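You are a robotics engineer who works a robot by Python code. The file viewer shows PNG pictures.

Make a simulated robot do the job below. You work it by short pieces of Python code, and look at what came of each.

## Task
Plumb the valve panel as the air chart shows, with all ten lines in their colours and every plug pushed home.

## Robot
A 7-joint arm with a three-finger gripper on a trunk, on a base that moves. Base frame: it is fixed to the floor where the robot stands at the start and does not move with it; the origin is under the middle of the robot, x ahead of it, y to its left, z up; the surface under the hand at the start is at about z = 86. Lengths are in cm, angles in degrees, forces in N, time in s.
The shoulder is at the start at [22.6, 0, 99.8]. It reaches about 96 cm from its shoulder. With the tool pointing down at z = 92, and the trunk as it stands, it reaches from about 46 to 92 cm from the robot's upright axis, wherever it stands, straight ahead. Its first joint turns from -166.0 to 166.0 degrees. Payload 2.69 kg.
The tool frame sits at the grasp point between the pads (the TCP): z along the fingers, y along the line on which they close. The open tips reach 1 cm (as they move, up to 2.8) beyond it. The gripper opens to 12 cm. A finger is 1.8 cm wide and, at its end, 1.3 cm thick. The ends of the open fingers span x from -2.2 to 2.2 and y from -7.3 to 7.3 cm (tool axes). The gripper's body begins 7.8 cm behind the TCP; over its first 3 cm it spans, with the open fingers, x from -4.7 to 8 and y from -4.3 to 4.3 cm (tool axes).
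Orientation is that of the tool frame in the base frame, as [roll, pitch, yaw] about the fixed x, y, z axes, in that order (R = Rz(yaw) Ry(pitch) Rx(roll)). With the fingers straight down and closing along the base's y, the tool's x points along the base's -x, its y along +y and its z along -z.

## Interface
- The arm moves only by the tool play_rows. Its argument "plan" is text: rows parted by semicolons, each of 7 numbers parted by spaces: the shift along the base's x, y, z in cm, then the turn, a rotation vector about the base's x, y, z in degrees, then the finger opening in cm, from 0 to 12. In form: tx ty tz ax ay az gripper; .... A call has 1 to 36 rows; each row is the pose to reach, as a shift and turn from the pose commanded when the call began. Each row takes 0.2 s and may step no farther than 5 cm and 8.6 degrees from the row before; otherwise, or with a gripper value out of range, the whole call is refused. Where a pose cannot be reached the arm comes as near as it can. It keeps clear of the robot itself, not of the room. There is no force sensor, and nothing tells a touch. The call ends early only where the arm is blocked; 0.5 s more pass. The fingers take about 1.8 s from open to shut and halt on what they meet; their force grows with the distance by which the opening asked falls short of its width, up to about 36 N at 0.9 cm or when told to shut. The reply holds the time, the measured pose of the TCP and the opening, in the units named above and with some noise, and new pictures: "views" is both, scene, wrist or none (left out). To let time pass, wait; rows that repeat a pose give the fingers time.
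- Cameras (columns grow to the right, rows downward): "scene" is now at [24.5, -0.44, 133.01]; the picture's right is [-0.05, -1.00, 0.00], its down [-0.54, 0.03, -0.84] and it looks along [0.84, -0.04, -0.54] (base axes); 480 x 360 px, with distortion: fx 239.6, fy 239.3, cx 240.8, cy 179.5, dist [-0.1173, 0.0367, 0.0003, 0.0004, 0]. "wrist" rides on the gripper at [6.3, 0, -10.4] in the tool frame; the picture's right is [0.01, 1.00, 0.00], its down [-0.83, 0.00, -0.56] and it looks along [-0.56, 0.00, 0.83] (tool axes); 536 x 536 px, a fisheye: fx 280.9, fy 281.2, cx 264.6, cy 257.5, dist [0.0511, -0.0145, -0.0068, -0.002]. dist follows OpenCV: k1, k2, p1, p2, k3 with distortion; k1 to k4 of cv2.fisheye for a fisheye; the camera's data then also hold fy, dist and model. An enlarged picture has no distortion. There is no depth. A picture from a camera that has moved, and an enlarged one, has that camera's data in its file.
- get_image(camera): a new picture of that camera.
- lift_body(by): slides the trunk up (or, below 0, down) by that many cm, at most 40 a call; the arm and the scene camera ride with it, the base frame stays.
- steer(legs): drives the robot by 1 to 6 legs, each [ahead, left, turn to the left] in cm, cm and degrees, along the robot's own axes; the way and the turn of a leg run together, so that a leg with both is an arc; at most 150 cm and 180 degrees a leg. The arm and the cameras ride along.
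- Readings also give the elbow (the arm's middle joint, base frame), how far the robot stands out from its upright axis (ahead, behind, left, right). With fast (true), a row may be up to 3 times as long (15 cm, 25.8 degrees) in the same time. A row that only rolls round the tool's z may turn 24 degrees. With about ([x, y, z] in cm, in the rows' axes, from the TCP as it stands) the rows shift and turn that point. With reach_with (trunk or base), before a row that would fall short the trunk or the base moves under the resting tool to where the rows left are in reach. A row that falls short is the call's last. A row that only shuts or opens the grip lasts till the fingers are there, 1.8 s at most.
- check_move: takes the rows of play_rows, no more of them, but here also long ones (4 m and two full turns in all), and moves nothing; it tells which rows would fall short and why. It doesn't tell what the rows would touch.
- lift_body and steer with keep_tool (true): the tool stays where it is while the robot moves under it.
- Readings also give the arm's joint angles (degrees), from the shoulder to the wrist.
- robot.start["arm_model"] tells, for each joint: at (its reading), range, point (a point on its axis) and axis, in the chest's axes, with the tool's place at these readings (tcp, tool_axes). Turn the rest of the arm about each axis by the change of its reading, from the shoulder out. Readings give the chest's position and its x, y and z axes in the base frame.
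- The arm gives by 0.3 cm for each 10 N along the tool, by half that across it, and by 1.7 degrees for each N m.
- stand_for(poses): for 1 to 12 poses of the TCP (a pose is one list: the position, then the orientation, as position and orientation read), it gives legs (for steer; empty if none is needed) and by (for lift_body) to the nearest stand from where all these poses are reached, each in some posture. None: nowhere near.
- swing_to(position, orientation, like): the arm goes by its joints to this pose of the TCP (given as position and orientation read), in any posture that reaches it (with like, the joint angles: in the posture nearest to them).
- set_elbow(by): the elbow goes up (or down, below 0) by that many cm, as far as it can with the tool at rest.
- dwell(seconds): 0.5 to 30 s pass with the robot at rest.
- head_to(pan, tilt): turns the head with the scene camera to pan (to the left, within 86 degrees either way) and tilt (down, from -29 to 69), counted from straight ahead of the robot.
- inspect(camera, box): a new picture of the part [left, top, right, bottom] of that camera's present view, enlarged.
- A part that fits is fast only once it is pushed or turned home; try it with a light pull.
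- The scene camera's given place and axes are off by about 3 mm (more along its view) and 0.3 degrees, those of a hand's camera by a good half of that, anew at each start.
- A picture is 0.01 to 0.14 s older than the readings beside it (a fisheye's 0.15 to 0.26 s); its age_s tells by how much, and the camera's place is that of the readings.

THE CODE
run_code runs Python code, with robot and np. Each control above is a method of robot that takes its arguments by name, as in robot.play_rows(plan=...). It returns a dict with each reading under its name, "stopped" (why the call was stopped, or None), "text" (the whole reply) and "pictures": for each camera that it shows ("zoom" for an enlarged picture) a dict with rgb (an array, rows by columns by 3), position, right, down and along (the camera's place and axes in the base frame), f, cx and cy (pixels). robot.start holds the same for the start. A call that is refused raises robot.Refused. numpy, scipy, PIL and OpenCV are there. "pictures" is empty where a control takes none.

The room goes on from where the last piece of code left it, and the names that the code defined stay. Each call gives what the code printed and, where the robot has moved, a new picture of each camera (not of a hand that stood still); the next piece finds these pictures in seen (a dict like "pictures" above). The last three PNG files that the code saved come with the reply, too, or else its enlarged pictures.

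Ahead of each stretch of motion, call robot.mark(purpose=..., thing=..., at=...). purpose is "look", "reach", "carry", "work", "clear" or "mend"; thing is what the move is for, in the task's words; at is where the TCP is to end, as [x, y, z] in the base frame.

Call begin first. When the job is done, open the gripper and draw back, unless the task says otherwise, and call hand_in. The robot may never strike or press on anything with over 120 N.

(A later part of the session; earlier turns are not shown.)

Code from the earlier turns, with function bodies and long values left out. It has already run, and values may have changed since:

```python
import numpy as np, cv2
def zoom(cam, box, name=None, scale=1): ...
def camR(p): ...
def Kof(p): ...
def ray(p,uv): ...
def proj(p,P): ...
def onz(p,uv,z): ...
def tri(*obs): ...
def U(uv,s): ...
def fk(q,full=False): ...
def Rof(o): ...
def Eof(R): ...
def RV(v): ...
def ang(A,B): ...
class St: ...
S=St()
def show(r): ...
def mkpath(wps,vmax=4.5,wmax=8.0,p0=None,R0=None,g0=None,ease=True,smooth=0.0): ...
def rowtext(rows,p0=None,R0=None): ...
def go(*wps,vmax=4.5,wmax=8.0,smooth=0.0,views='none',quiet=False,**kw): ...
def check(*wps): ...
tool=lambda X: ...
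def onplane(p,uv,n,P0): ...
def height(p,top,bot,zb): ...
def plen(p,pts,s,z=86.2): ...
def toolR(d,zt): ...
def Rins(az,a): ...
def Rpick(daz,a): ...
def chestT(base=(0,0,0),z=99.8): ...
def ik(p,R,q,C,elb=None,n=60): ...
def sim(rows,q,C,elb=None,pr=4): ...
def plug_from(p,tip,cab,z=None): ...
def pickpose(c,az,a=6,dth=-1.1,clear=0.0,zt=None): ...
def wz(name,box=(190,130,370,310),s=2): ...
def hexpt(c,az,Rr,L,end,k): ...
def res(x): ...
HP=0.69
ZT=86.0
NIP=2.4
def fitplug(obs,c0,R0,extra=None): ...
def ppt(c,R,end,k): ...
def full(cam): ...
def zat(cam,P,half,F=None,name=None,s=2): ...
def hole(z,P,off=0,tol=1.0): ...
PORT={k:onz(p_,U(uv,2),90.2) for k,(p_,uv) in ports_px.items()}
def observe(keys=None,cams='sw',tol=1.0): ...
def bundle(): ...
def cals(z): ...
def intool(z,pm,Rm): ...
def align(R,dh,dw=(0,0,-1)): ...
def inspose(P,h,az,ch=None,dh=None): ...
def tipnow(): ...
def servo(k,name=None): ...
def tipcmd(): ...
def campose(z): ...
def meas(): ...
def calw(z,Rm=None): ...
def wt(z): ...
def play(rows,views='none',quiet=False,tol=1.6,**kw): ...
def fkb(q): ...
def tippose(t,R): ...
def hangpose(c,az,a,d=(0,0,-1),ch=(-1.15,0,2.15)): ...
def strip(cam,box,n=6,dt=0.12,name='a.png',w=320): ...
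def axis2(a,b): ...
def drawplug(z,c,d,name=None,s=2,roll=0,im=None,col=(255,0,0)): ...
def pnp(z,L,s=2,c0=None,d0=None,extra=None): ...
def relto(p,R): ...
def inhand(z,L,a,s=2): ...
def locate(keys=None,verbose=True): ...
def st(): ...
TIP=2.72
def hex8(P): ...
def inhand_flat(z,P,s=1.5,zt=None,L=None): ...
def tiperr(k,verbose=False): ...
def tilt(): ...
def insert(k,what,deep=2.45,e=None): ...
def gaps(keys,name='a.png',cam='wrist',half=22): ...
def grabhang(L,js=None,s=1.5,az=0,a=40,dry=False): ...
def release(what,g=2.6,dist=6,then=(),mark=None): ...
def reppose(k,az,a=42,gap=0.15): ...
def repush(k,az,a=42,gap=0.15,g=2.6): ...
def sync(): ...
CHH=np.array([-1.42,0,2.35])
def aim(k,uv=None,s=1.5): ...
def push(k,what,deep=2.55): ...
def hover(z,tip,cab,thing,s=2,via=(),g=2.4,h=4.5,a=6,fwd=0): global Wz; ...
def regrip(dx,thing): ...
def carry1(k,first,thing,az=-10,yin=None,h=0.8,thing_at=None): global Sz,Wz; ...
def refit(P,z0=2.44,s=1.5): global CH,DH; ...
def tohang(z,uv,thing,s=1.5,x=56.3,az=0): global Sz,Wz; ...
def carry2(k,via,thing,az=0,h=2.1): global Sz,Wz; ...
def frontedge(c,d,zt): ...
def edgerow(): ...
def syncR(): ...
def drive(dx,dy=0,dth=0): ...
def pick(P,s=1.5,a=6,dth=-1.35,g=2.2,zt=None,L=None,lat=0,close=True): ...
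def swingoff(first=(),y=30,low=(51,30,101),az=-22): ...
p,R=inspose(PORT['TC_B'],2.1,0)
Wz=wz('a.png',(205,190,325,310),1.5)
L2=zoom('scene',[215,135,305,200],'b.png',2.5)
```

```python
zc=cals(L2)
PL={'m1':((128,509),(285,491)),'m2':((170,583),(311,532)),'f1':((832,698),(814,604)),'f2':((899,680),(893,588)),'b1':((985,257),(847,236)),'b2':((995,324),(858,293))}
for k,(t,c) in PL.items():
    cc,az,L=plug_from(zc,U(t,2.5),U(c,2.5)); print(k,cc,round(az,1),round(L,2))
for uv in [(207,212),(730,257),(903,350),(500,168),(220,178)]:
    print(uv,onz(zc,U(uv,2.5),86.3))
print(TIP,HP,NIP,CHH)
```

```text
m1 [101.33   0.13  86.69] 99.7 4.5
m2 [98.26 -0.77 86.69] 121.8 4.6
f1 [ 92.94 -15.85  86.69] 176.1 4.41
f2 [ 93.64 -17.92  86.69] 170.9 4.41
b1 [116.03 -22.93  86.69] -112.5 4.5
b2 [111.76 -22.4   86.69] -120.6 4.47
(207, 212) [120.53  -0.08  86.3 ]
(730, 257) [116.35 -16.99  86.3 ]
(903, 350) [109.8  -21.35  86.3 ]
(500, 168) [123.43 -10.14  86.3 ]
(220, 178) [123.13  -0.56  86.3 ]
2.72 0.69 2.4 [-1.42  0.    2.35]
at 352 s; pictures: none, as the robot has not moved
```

```python
print(S.r['text'][:900])
release('black plug in TRAY CLAMP B',g=2.3,dist=7)
hover(cals(L2),(170,583),(311,532),'second black line',s=2.5,via=[((76,30,112),Rins(-5,50),2.3),((76,12,110),Rins(-20,68),2.2),((82,3,105),Rpick(138,0),2.1)],g=2.1,fwd=10)
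gaps(['TC_B','V1B','LL_A'],'b.png','scene')
```

```text
time: 351.8
position: [85.94, 40.45, 94.84]
orientation: [177.5, -49.9, 1.9]
finger_gap: 1.56
joint angles: [-71.6, 77.2, 54.1, 74.2, 107.0, 70.0, 7.1]
elbow: [36.5, 32.96, 93.73]
joints allow a turn about the tool's z of: [160.0, -190.0]
trunk travel left (down, up): [-57.4, 3.9]
robot x, y, heading: [0.55, -0.11, 0.3]
stands out: [89.4, 30.6, 44.8, 30.6]
chest position: [12.77, -0.01, 99.58]
chest axes: [[1.0, 0.0055, -0.0006], [-0.0055, 1.0, -0.0001], [0.0006, 0.0001, 1.0]]
head pan, tilt: [-2.8, 32.9]
plug [98.26 -0.77 86.69] 121.8 4.6
t 357.9 pos [88.88, -2.12, 97.83] ori [-179.9, 6.0, -58.0] gap 2.18 
 q [-13.2, 107.0, 84.9, 32.9, 88.7, 111.7, 38.5] elb [56.85, 4.68, 110.8] base [0.55, -0.11, 0.3] chest [12.72, -0.02, 99.53] stop None
 err [-0.27  0.09 -0.11] 0.23
chest [22.65, 0.06, 99.54] heading 0.27 stop None pos [98.83, -2.23, 97.88] elbow [66.81, 4.36, 110.28]
at 361 s; pictures: scene, wrist, a.png, b.png
```

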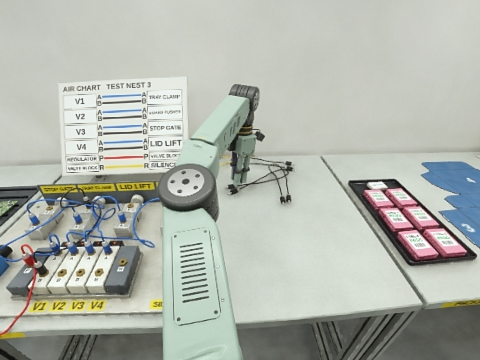

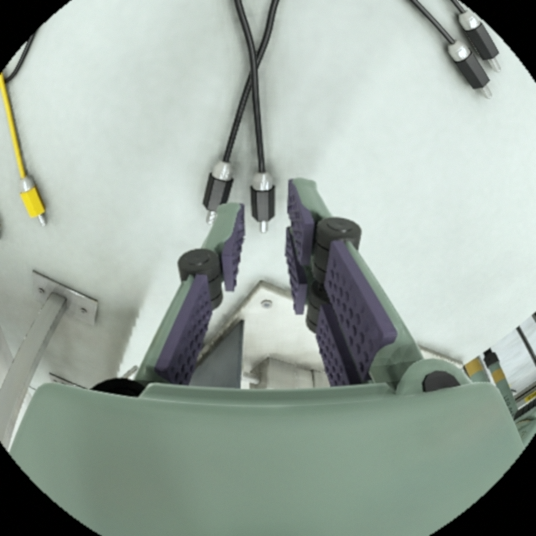

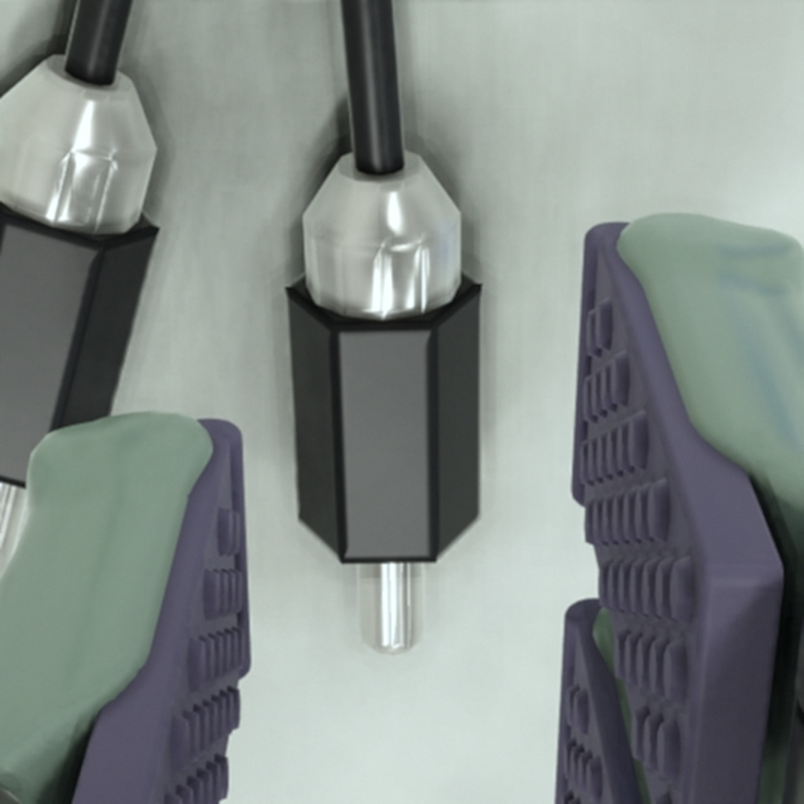

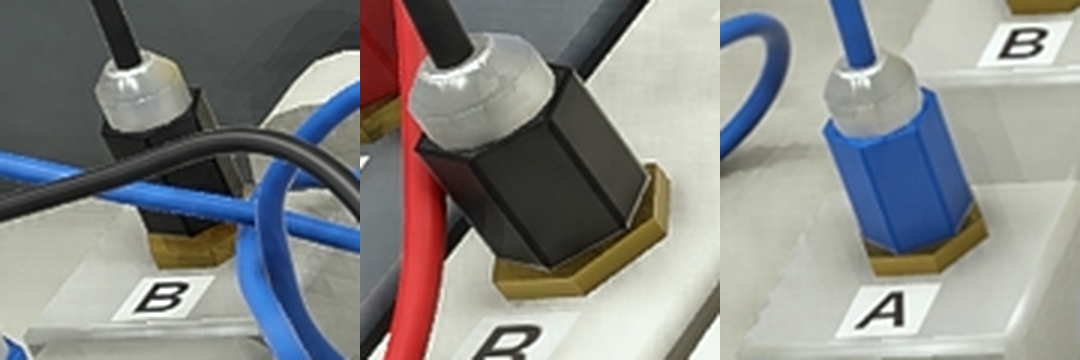

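```python
def pick2(P,s=1.5,a=6,dth=-1.35,g=2.1,lat=0.1,slide=2.2,L=None):
    d0=(np.cos(np.radians(S.az)),np.sin(np.radians(S.az)),0)
    c,d=pnp(calw(Wz),L or hex8(P),s,d0=d0,extra=lambda c,R:[(c[2]-ZT-HP)/0.02,R[2,2]/0.01]); d[2]=0; d/=np.linalg.norm(d)
    az=np.degrees(np.arctan2(d[1],d[0])); p,R=pickpose(c,az,a=a,dth=dth,clear=-0.2)
    pm,Rm=meas(); off=S.p-pm; print('off',off); p[:2]+=0.7*off[:2]; p=p+R[:,1]*lat; S.pk=(p,R,d)
    play(mkpath([(p+d*slide+[0,0,2.0],R,g)],3.0,6,ease=False)+[(p+d*(slide*f)+[0,0,h],R,g) for f,h in ((1,1.0),(0.85,0.55),(0.5,0.45),(0.15,0.4),(0,0.3),(0,0))],quiet=True)
    row=edgerow(); print('row',row,'give',meas()[0]-S.p,'z',meas()[0][2].round(2))
    if 597<row<634:
        r=go((None,None,0),quiet=True); print('gap',r['finger_gap'],edgerow())
    globals()['Wz']=wz('a.png',(215,190,315,290),1.5)
pick2([(287,288),(335,329),(434,326),(482,284),(299,519),(341,563),(436,562),(480,517)])
```

```text
fit [98.44 -0.79 86.67] axis [-0.54, 0.841, -0.017] res 1.7 sd [0.01 0.01 0.02 0.4  0.5  0.21]
off [ 0.05 -0.07  0.16]
row 597.75 give [-0.04  0.13  0.39] z 89.13
gap 1.6 608.25
at 364 s; pictures: scene, wrist, a.png
```

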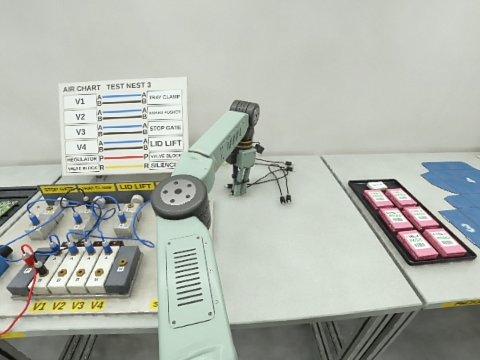

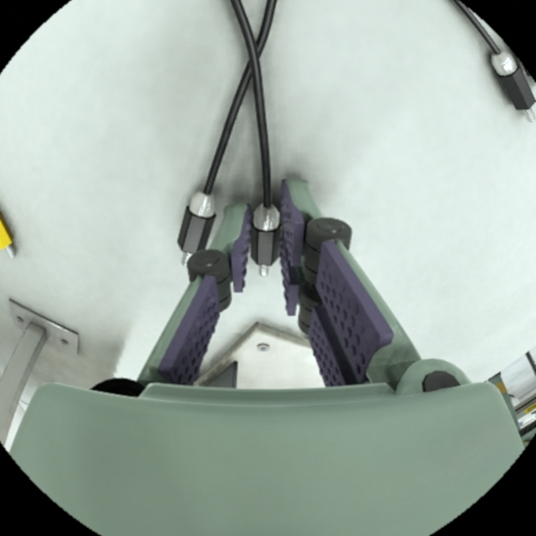

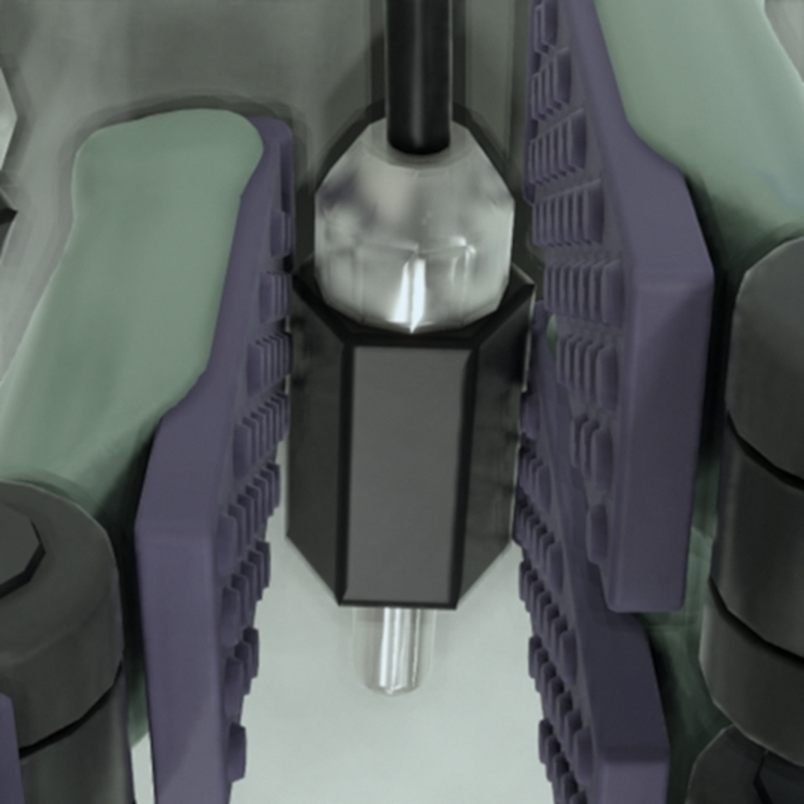

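```python
refit([(290,279),(347,345),(473,346),(537,283),(286,535),(338,606),(457,609),(514,540)])
wps=[(S.p+[0.3,-1,6],None,0),((97,-8,108),Rins(-25,68),0),((95,-12,124),Rins(-22,42),0),((92,-12,139),Rins(-20,20),0)]
r=robot.check_move(plan=rowtext(mkpath(wps,9,16)[:36])); print(r['text'][:300])
if 'every row' in r['text']:
    robot.mark(purpose='carry',thing='second black line to V2 B',at=inspose(PORT['V2B'],-1.3,-10)[0].round(1).tolist())
    go(*wps,smooth=1.0,vmax=3.3)
    Sz=zoom('scene',[160,20,370,230],'b.png',2)
```

```text
fit [-1.26  0.01  2.44] axis [-0.992, -0.031, 0.121] res 3.3 sd [0.01 0.   0.   0.39 0.2  0.19]
every row is in reach
t 368.2 pos [91.84, -11.93, 138.93] ori [180.0, -69.8, -19.9] gap 1.6 
 q [-29.1, 115.1, 37.4, 75.2, 113.6, 85.2, -27.1] elb [61.53, 13.42, 117.28] base [10.75, 0.33, 0.1] chest [22.65, 0.13, 99.61] stop None
 err [-0.16  0.07 -0.07] 0.22
at 368 s; pictures: scene, wrist, b.png
```

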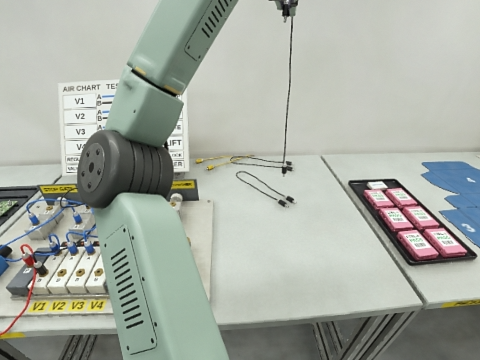

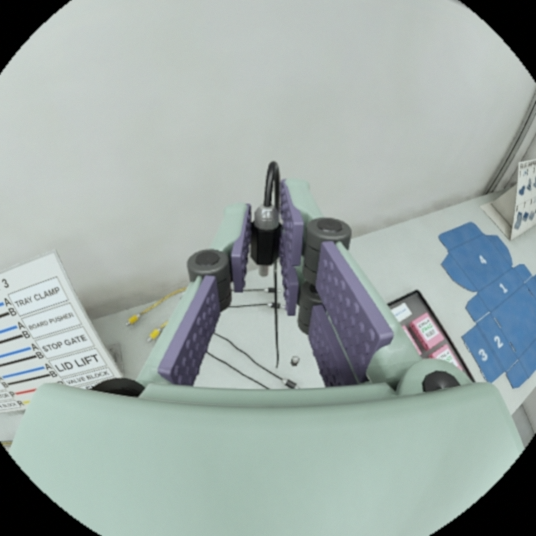

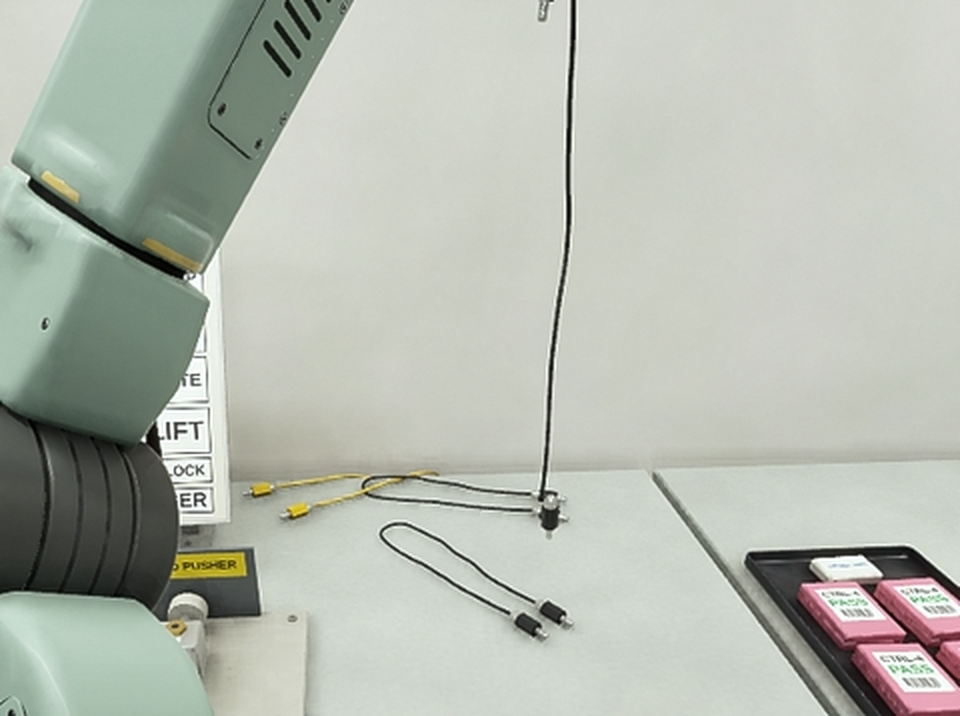

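```python
z=zoom('scene',[265,150,305,180],'b.png',1.5); z=wz('a.png',(245,320,325,400),1.2)
```

```text
at 371 s; pictures: b.png, a.png
```

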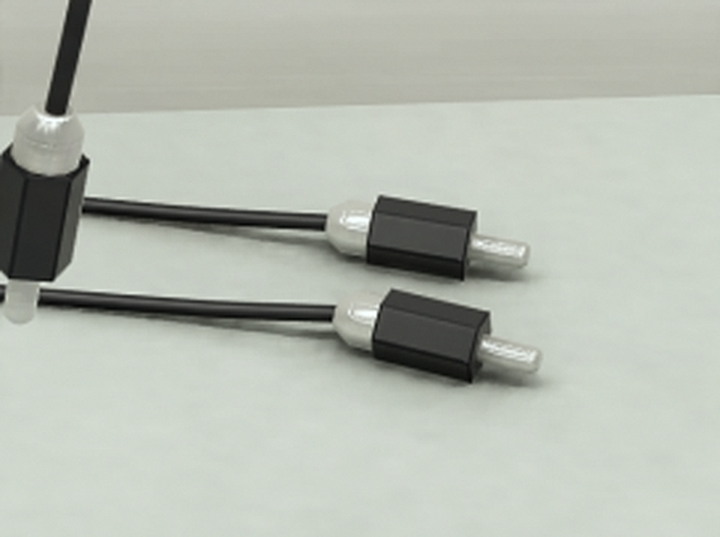

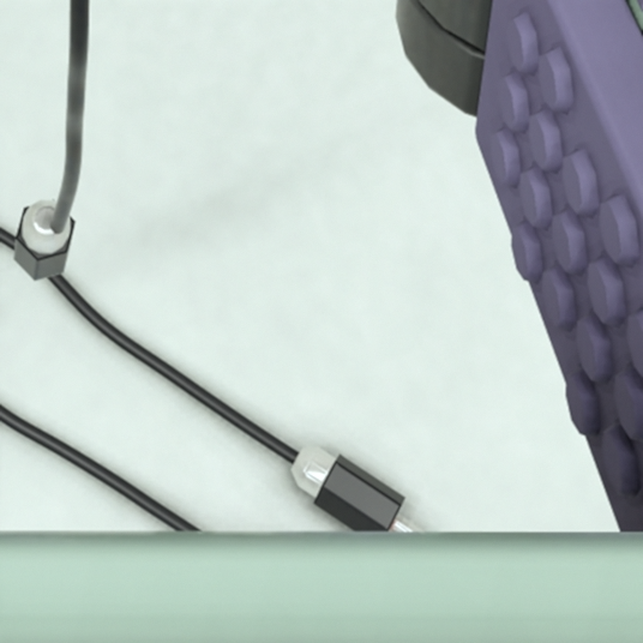

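```python
drive(-10)
swingoff([((72,-5,137),Rins(-32,26),0)],y=27,low=(51,27,101),az=-20)
Sz=zoom('scene',[20,190,240,360],'b.png',2); Wz=wz('a.png',(165,130,365,330),1.2)
```

```text
chest [12.75, -0.0, 99.51] heading 0.32 stop None pos [82.09, -11.72, 138.8] elbow [51.53, 13.74, 117.37]
t 381.2 pos [50.89, 26.95, 101.13] ori [179.5, -82.8, -19.7] gap 1.6 
 q [-86.1, 31.6, 7.1, 131.9, 80.9, 96.3, 17.2] elb [24.46, 21.98, 70.89] base [0.05, -0.13, 0.5] chest [12.7, 0.03, 99.46] stop None
 err [-0.11 -0.05  0.13] 0.29
at 382 s; pictures: scene, wrist, b.png, a.png
```

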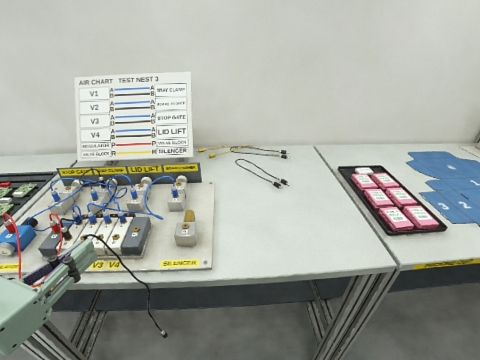

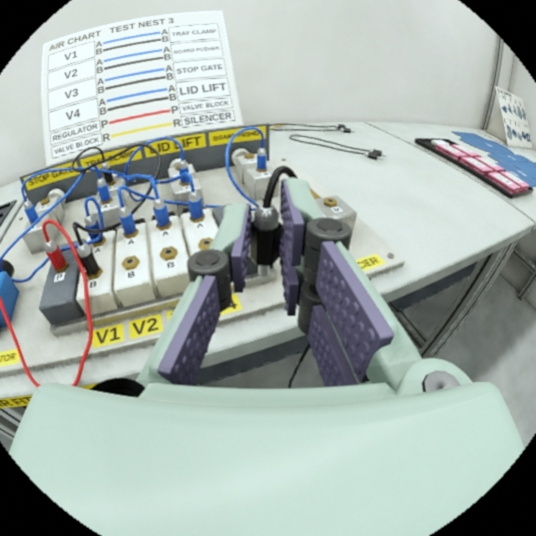

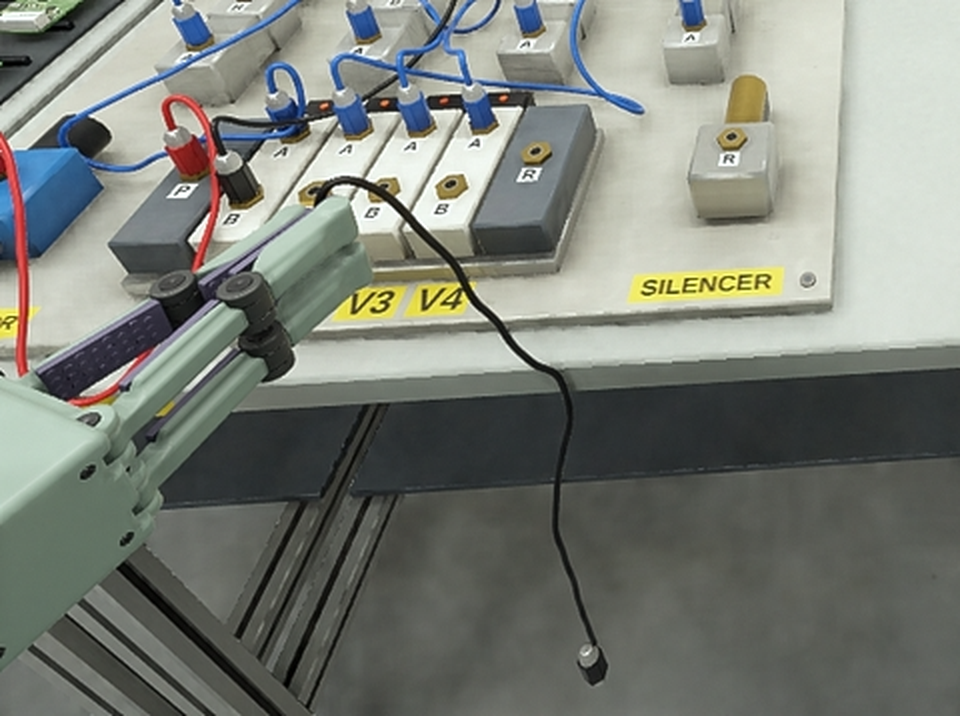

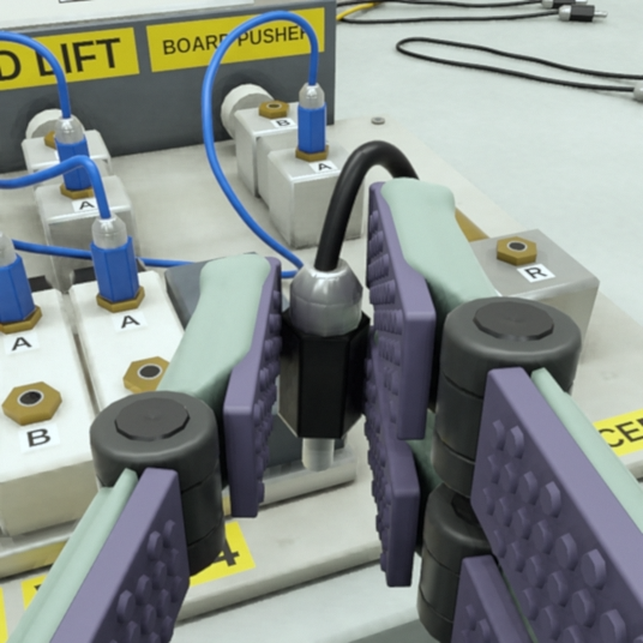

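```python
p,R=inspose(PORT['V2B'],0.8,-8)
go((p+[-3,-7,1.8],R,0),(p+[-0.5,-4,0.3],R,0),(p,R,0),smooth=0.8,vmax=2.4)
Wz=wz('a.png',(195,180,335,320),1.5); print(proj(calw(Wz),PORT['V2B'])*1.5); Sz=zoom('scene',[40,190,190,300],'b.png',2)
```

```text
t 386.7 pos [62.63, 36.45, 96.11] ori [164.2, -82.8, 7.9] gap 1.6 
 q [-77.9, 31.0, 13.0, 117.8, 102.8, 82.8, 27.3] elb [27.91, 21.26, 70.7] base [0.05, -0.13, 0.5] chest [12.7, 0.02, 99.46] stop None
 err [-0.06 -0.    0.12] 0.28
[403.88 600.11]
at 387 s; pictures: scene, wrist, a.png, b.png
```

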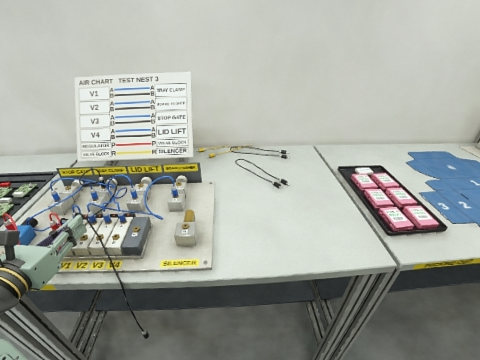

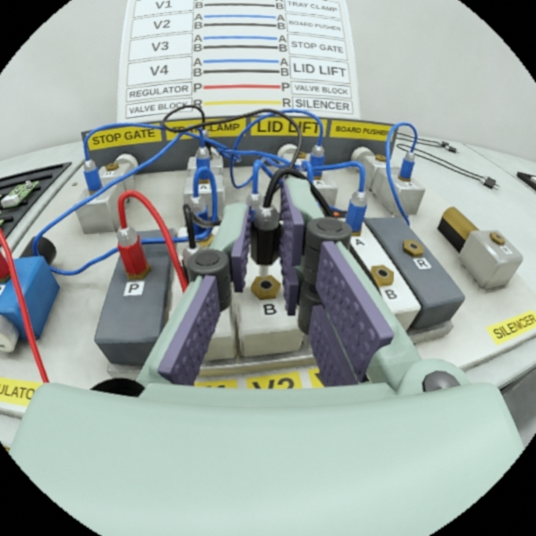

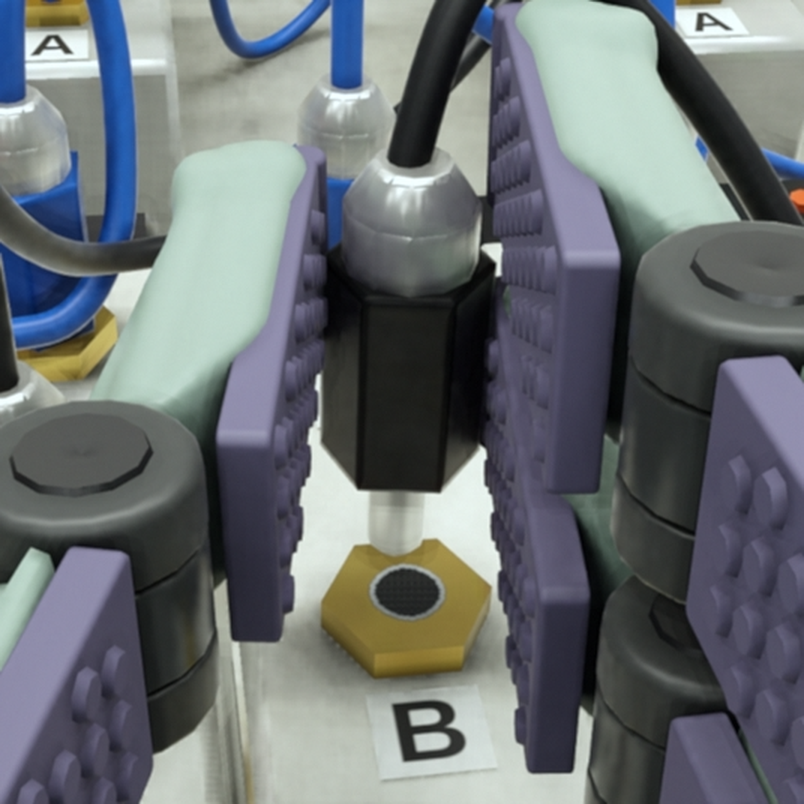

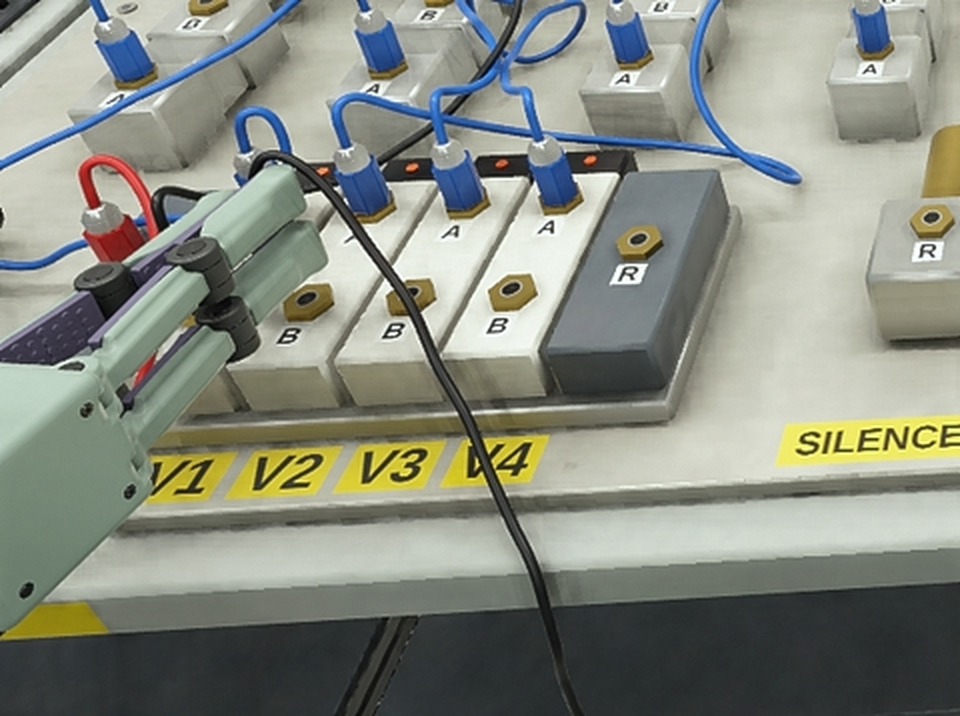

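```python
ok=insert('V2B','black plug in V2 B',deep=2.6,e=aim('V2B',(407,592)))
```

```text
shift [-0.01  0.06 -0.05] {'V2B': 0.01, 'V4B': 0.01, 'R': 0.01}
own hole [0.07 0.02 0.  ]
before [-0.06  0.16  0.94]
entering [-0.05 -0.03 -0.52] load 0.4
pushed [-0.05  0.02 -1.26] load 22.4 give [-0.27 -0.06  1.38]
pulled [-0.16  0.07 -1.21] load -1.3 give [-0.09 -0.03 -0.34] gap 1.6
HOLDS
at 393 s; pictures: scene, wrist, a.png
```

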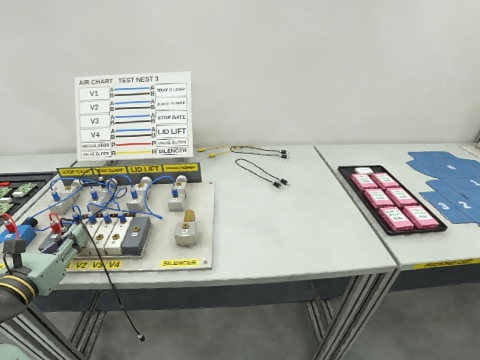

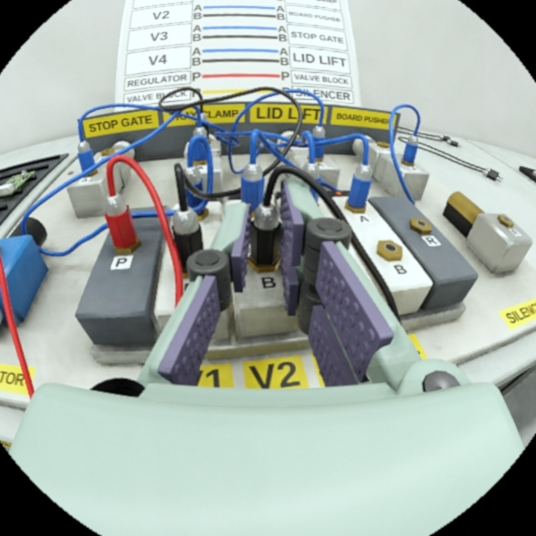

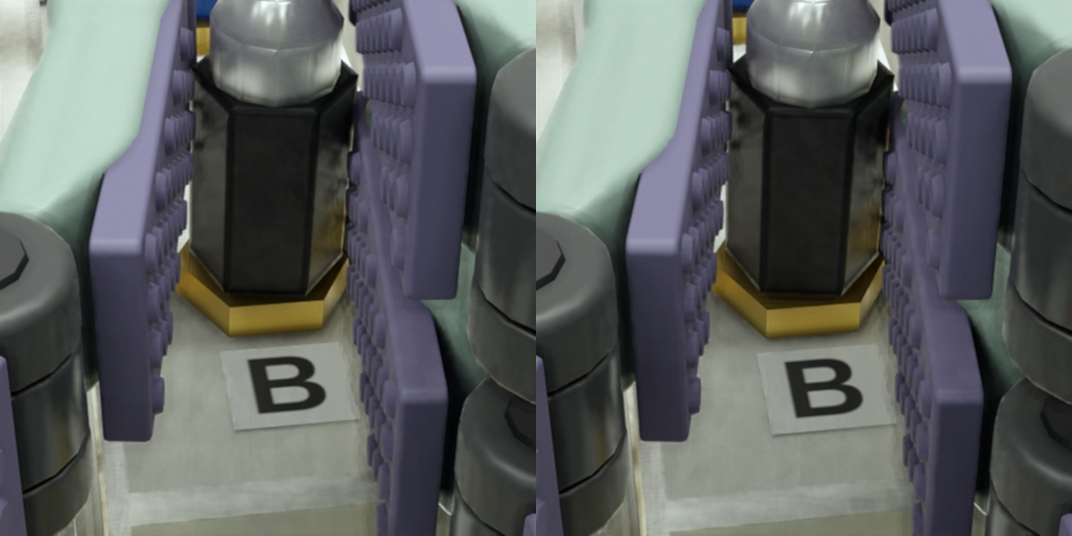

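```python
release('black plug in V2 B',g=2.3,dist=6)
gaps(['V1B','V2B','P'],'a.png')
Sh=zoom('scene',[80,270,200,360],'b.png',1.5)
```

```text
at 395 s; pictures: scene, wrist, a.png, b.png
```

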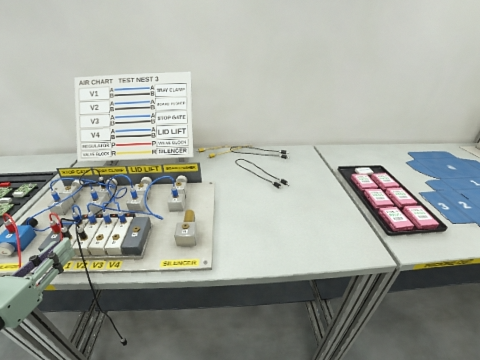

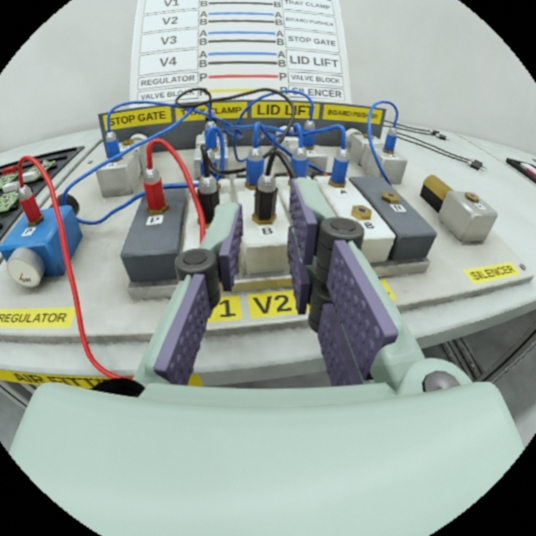

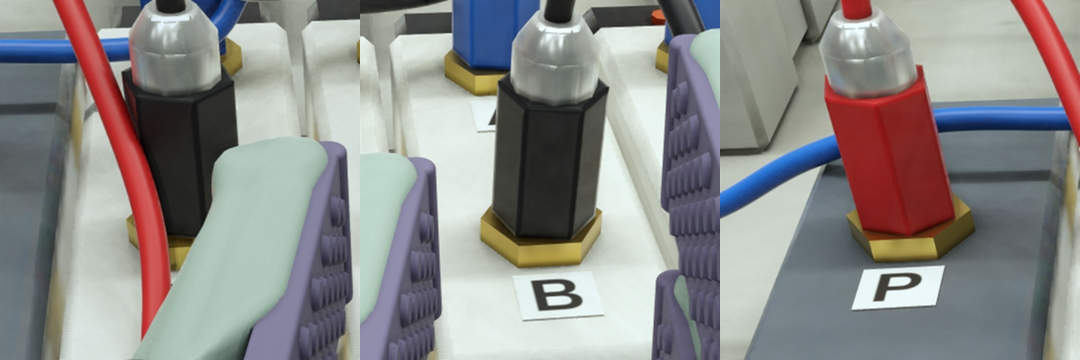

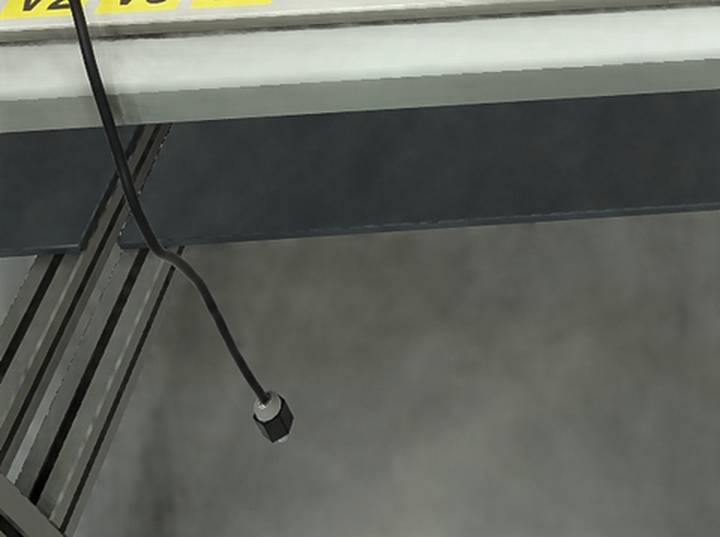

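```python
tohang(Sh,(274,420),'second black line, hanging plug',az=0)
```

```text
guess [56.3  34.31 54.19]
t 399.1 pos [50.78, 34.24, 60.53] ori [179.9, -49.9, 0.0] gap 4.53 
 q [-88.8, -3.1, 15.0, 118.7, 133.1, 95.6, 60.7] elb [23.75, 1.47, 63.57] base [0.05, -0.13, 0.5] chest [12.62, -0.01, 99.57] stop None
 err [-0.04 -0.07 -0.12] 0.14
at 399 s; pictures: scene, wrist, a.png, b.png
```

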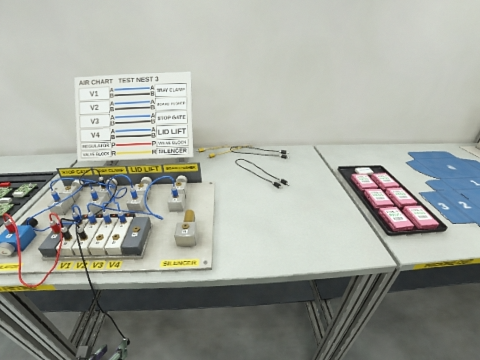

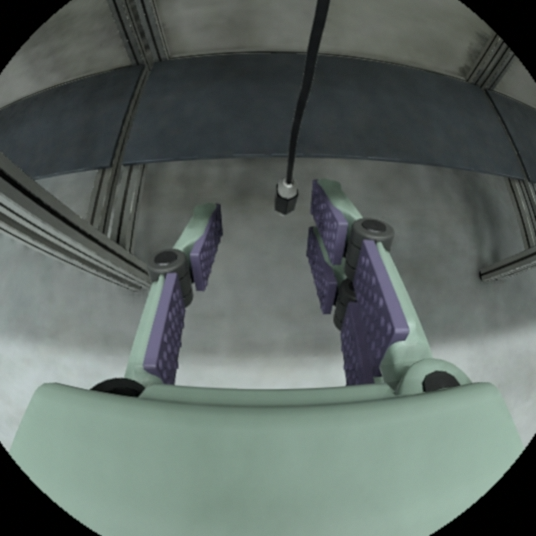

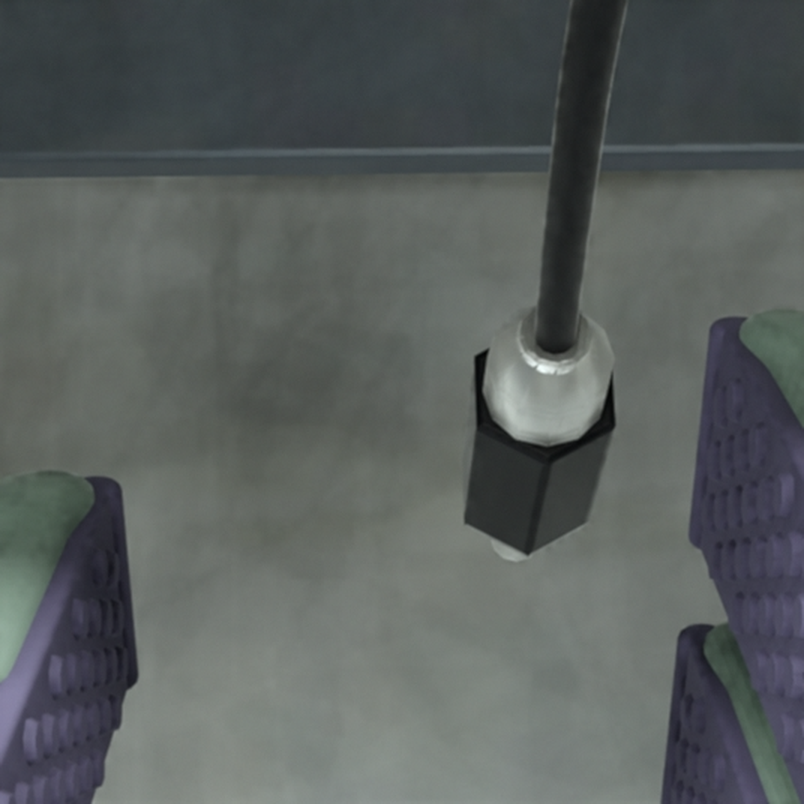

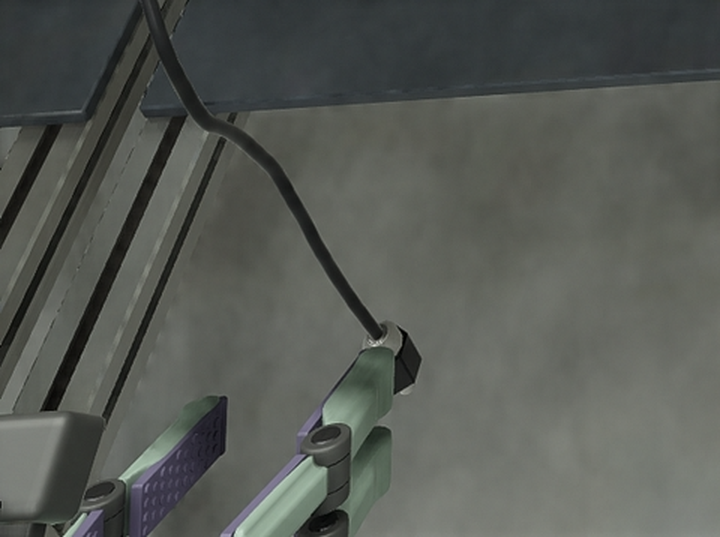

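```python
grabhang(hex8([(475,355),(477,428),(549,462),(615,426),None,(464,522),(527,555),(586,521)])+[(-2.15,None,(556,336))],(378,336),az=0)
```

```text
fit [55.97 32.87 55.03] axis [0.003, 0.024, -1.0] res 0.7 sd [0.07 0.01 0.13 0.29 0.42 0.57]
fit [55.94 32.87 55.09] axis [0.005, 0.024, -1.0] res 1.1 sd [0.06 0.01 0.11 0.29 0.39 0.57]
gap 1.41 [-84.9, -4.9, 17.7, 115.3, 136.2, 86.9, 61.4]
at 401 s; pictures: scene, wrist, a.png
```

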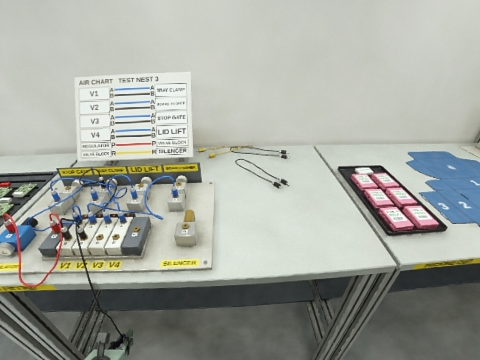

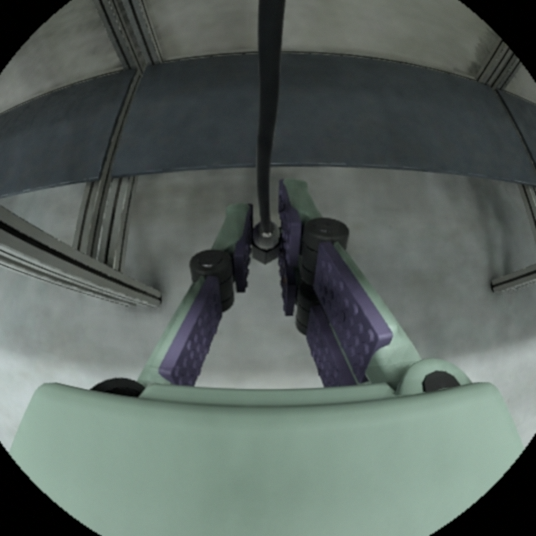

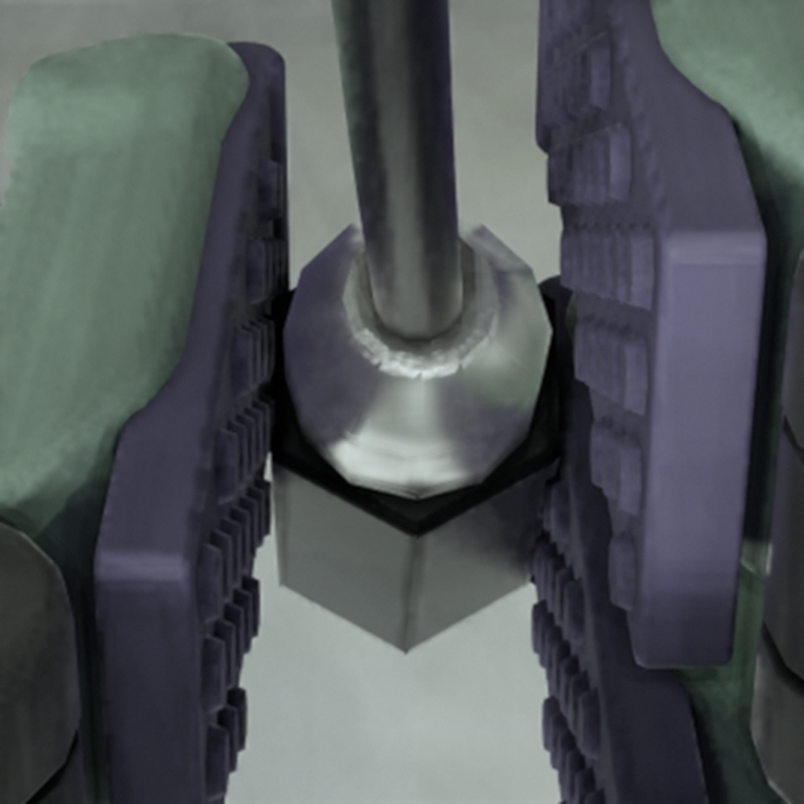

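```python
CH,DH=inhand(Wz,hex8([None,(272,460),(414,537),(558,459),None,(281,584),(407,652),(531,581)])+[(-2.15,None,(418,296))],40,1.5)
carry2('BP_B',[(52,33,106),(68,32,122),(82,24,120),(86,17.5,110)],'second black line to BOARD PUSHER B',az=0)
print(proj(calw(Wz),PORT['BP_B'])*1.5)
```

```text
fit [-1.28  0.03  2.14] axis [-0.767, -0.014, 0.641] res 1.6 sd [0.04 0.   0.06 0.28 0.18 0.19]
a 39.9 finger corner along plug 1.08 tip [-3.12 -0.01  3.68]
t 407.4 pos [86.23, 16.77, 98.16] ori [178.9, -50.1, 1.0] gap 1.41 
 q [-67.3, 86.4, 65.0, 102.2, 114.8, 72.2, -32.8] elb [39.45, 32.19, 97.5] base [0.05, -0.13, 0.5] chest [12.68, -0.03, 98.66] stop None
 err [-0.16  0.23  0.06] 0.19
[398.7  505.06]
at 407 s; pictures: scene, wrist, a.png, b.png
```

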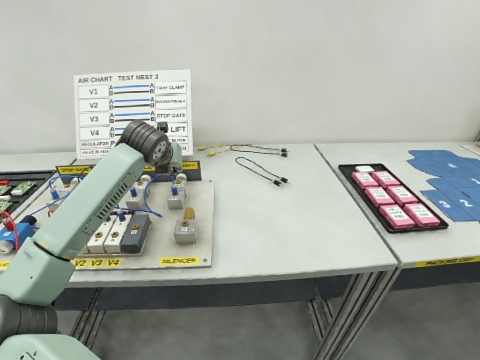

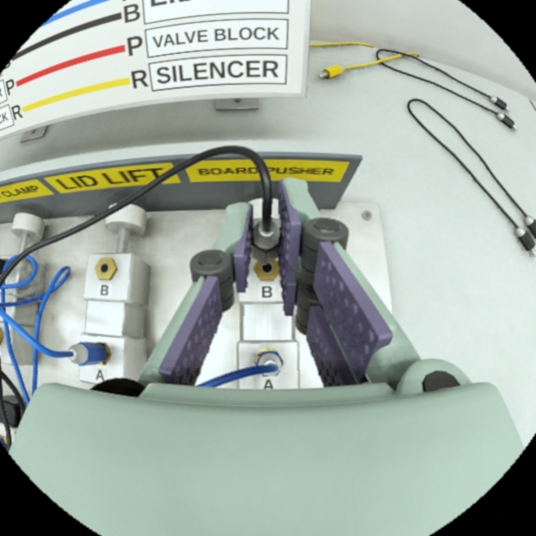

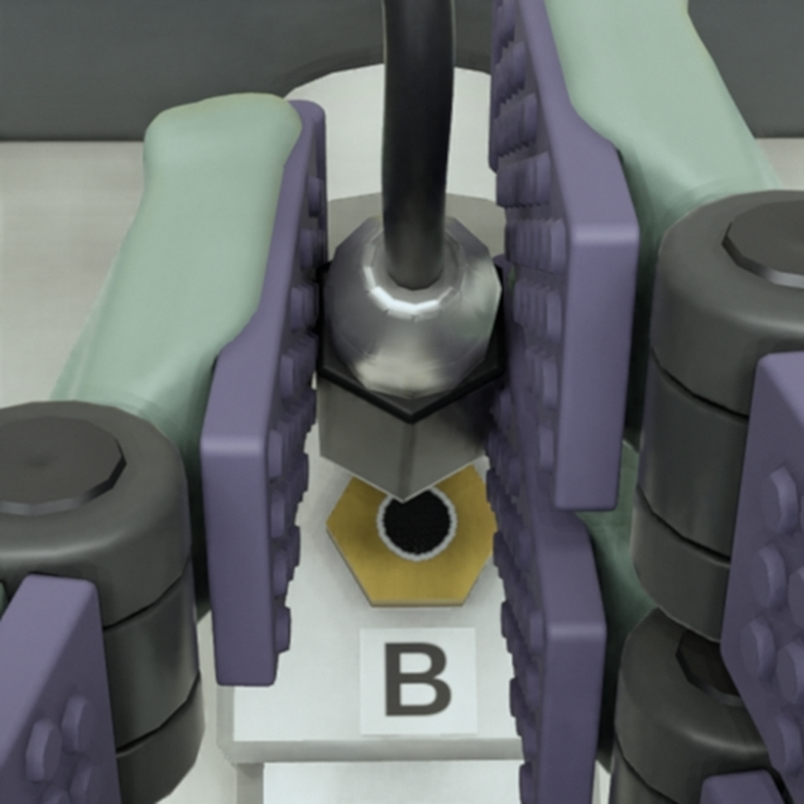

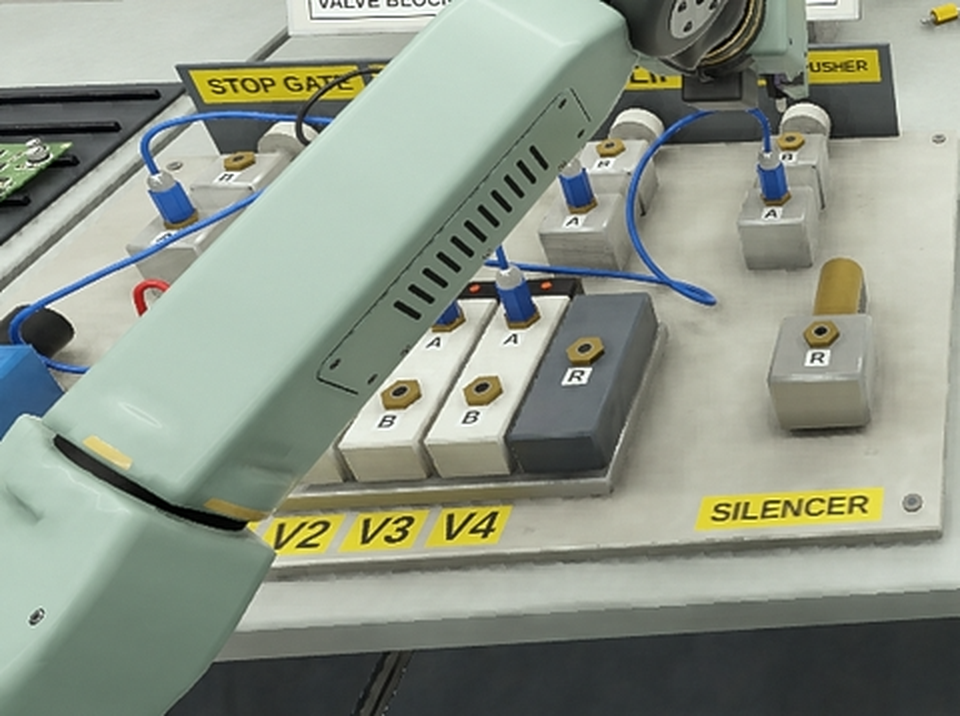

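```python
ok=insert('BP_B','black plug in BOARD PUSHER B',deep=2.55,e=aim('BP_B',(417,521)))
L2=zoom('scene',[215,135,305,200],'b.png',2.5)
```

```text
shift [0.16 0.2  0.  ] {'LL_B': 0.0}
own hole [-0.01  0.01  0.  ]
before [0.09 0.2  2.2 ]
entering [ 0.05 -0.06 -0.42] load 4.0
pushed [ 0.05 -0.15 -1.21] load 21.0 give [-0.12 -0.05  1.33]
pushed [ 0.07 -0.2  -1.27] load 26.3 give [-0.14 -0.05  1.77]
pulled [ 0.02 -0.17 -1.33] load -3.1 give [-0.01 -0.16 -0.32] gap 1.42
HOLDS
at 413 s; pictures: scene, wrist, a.png, b.png
```

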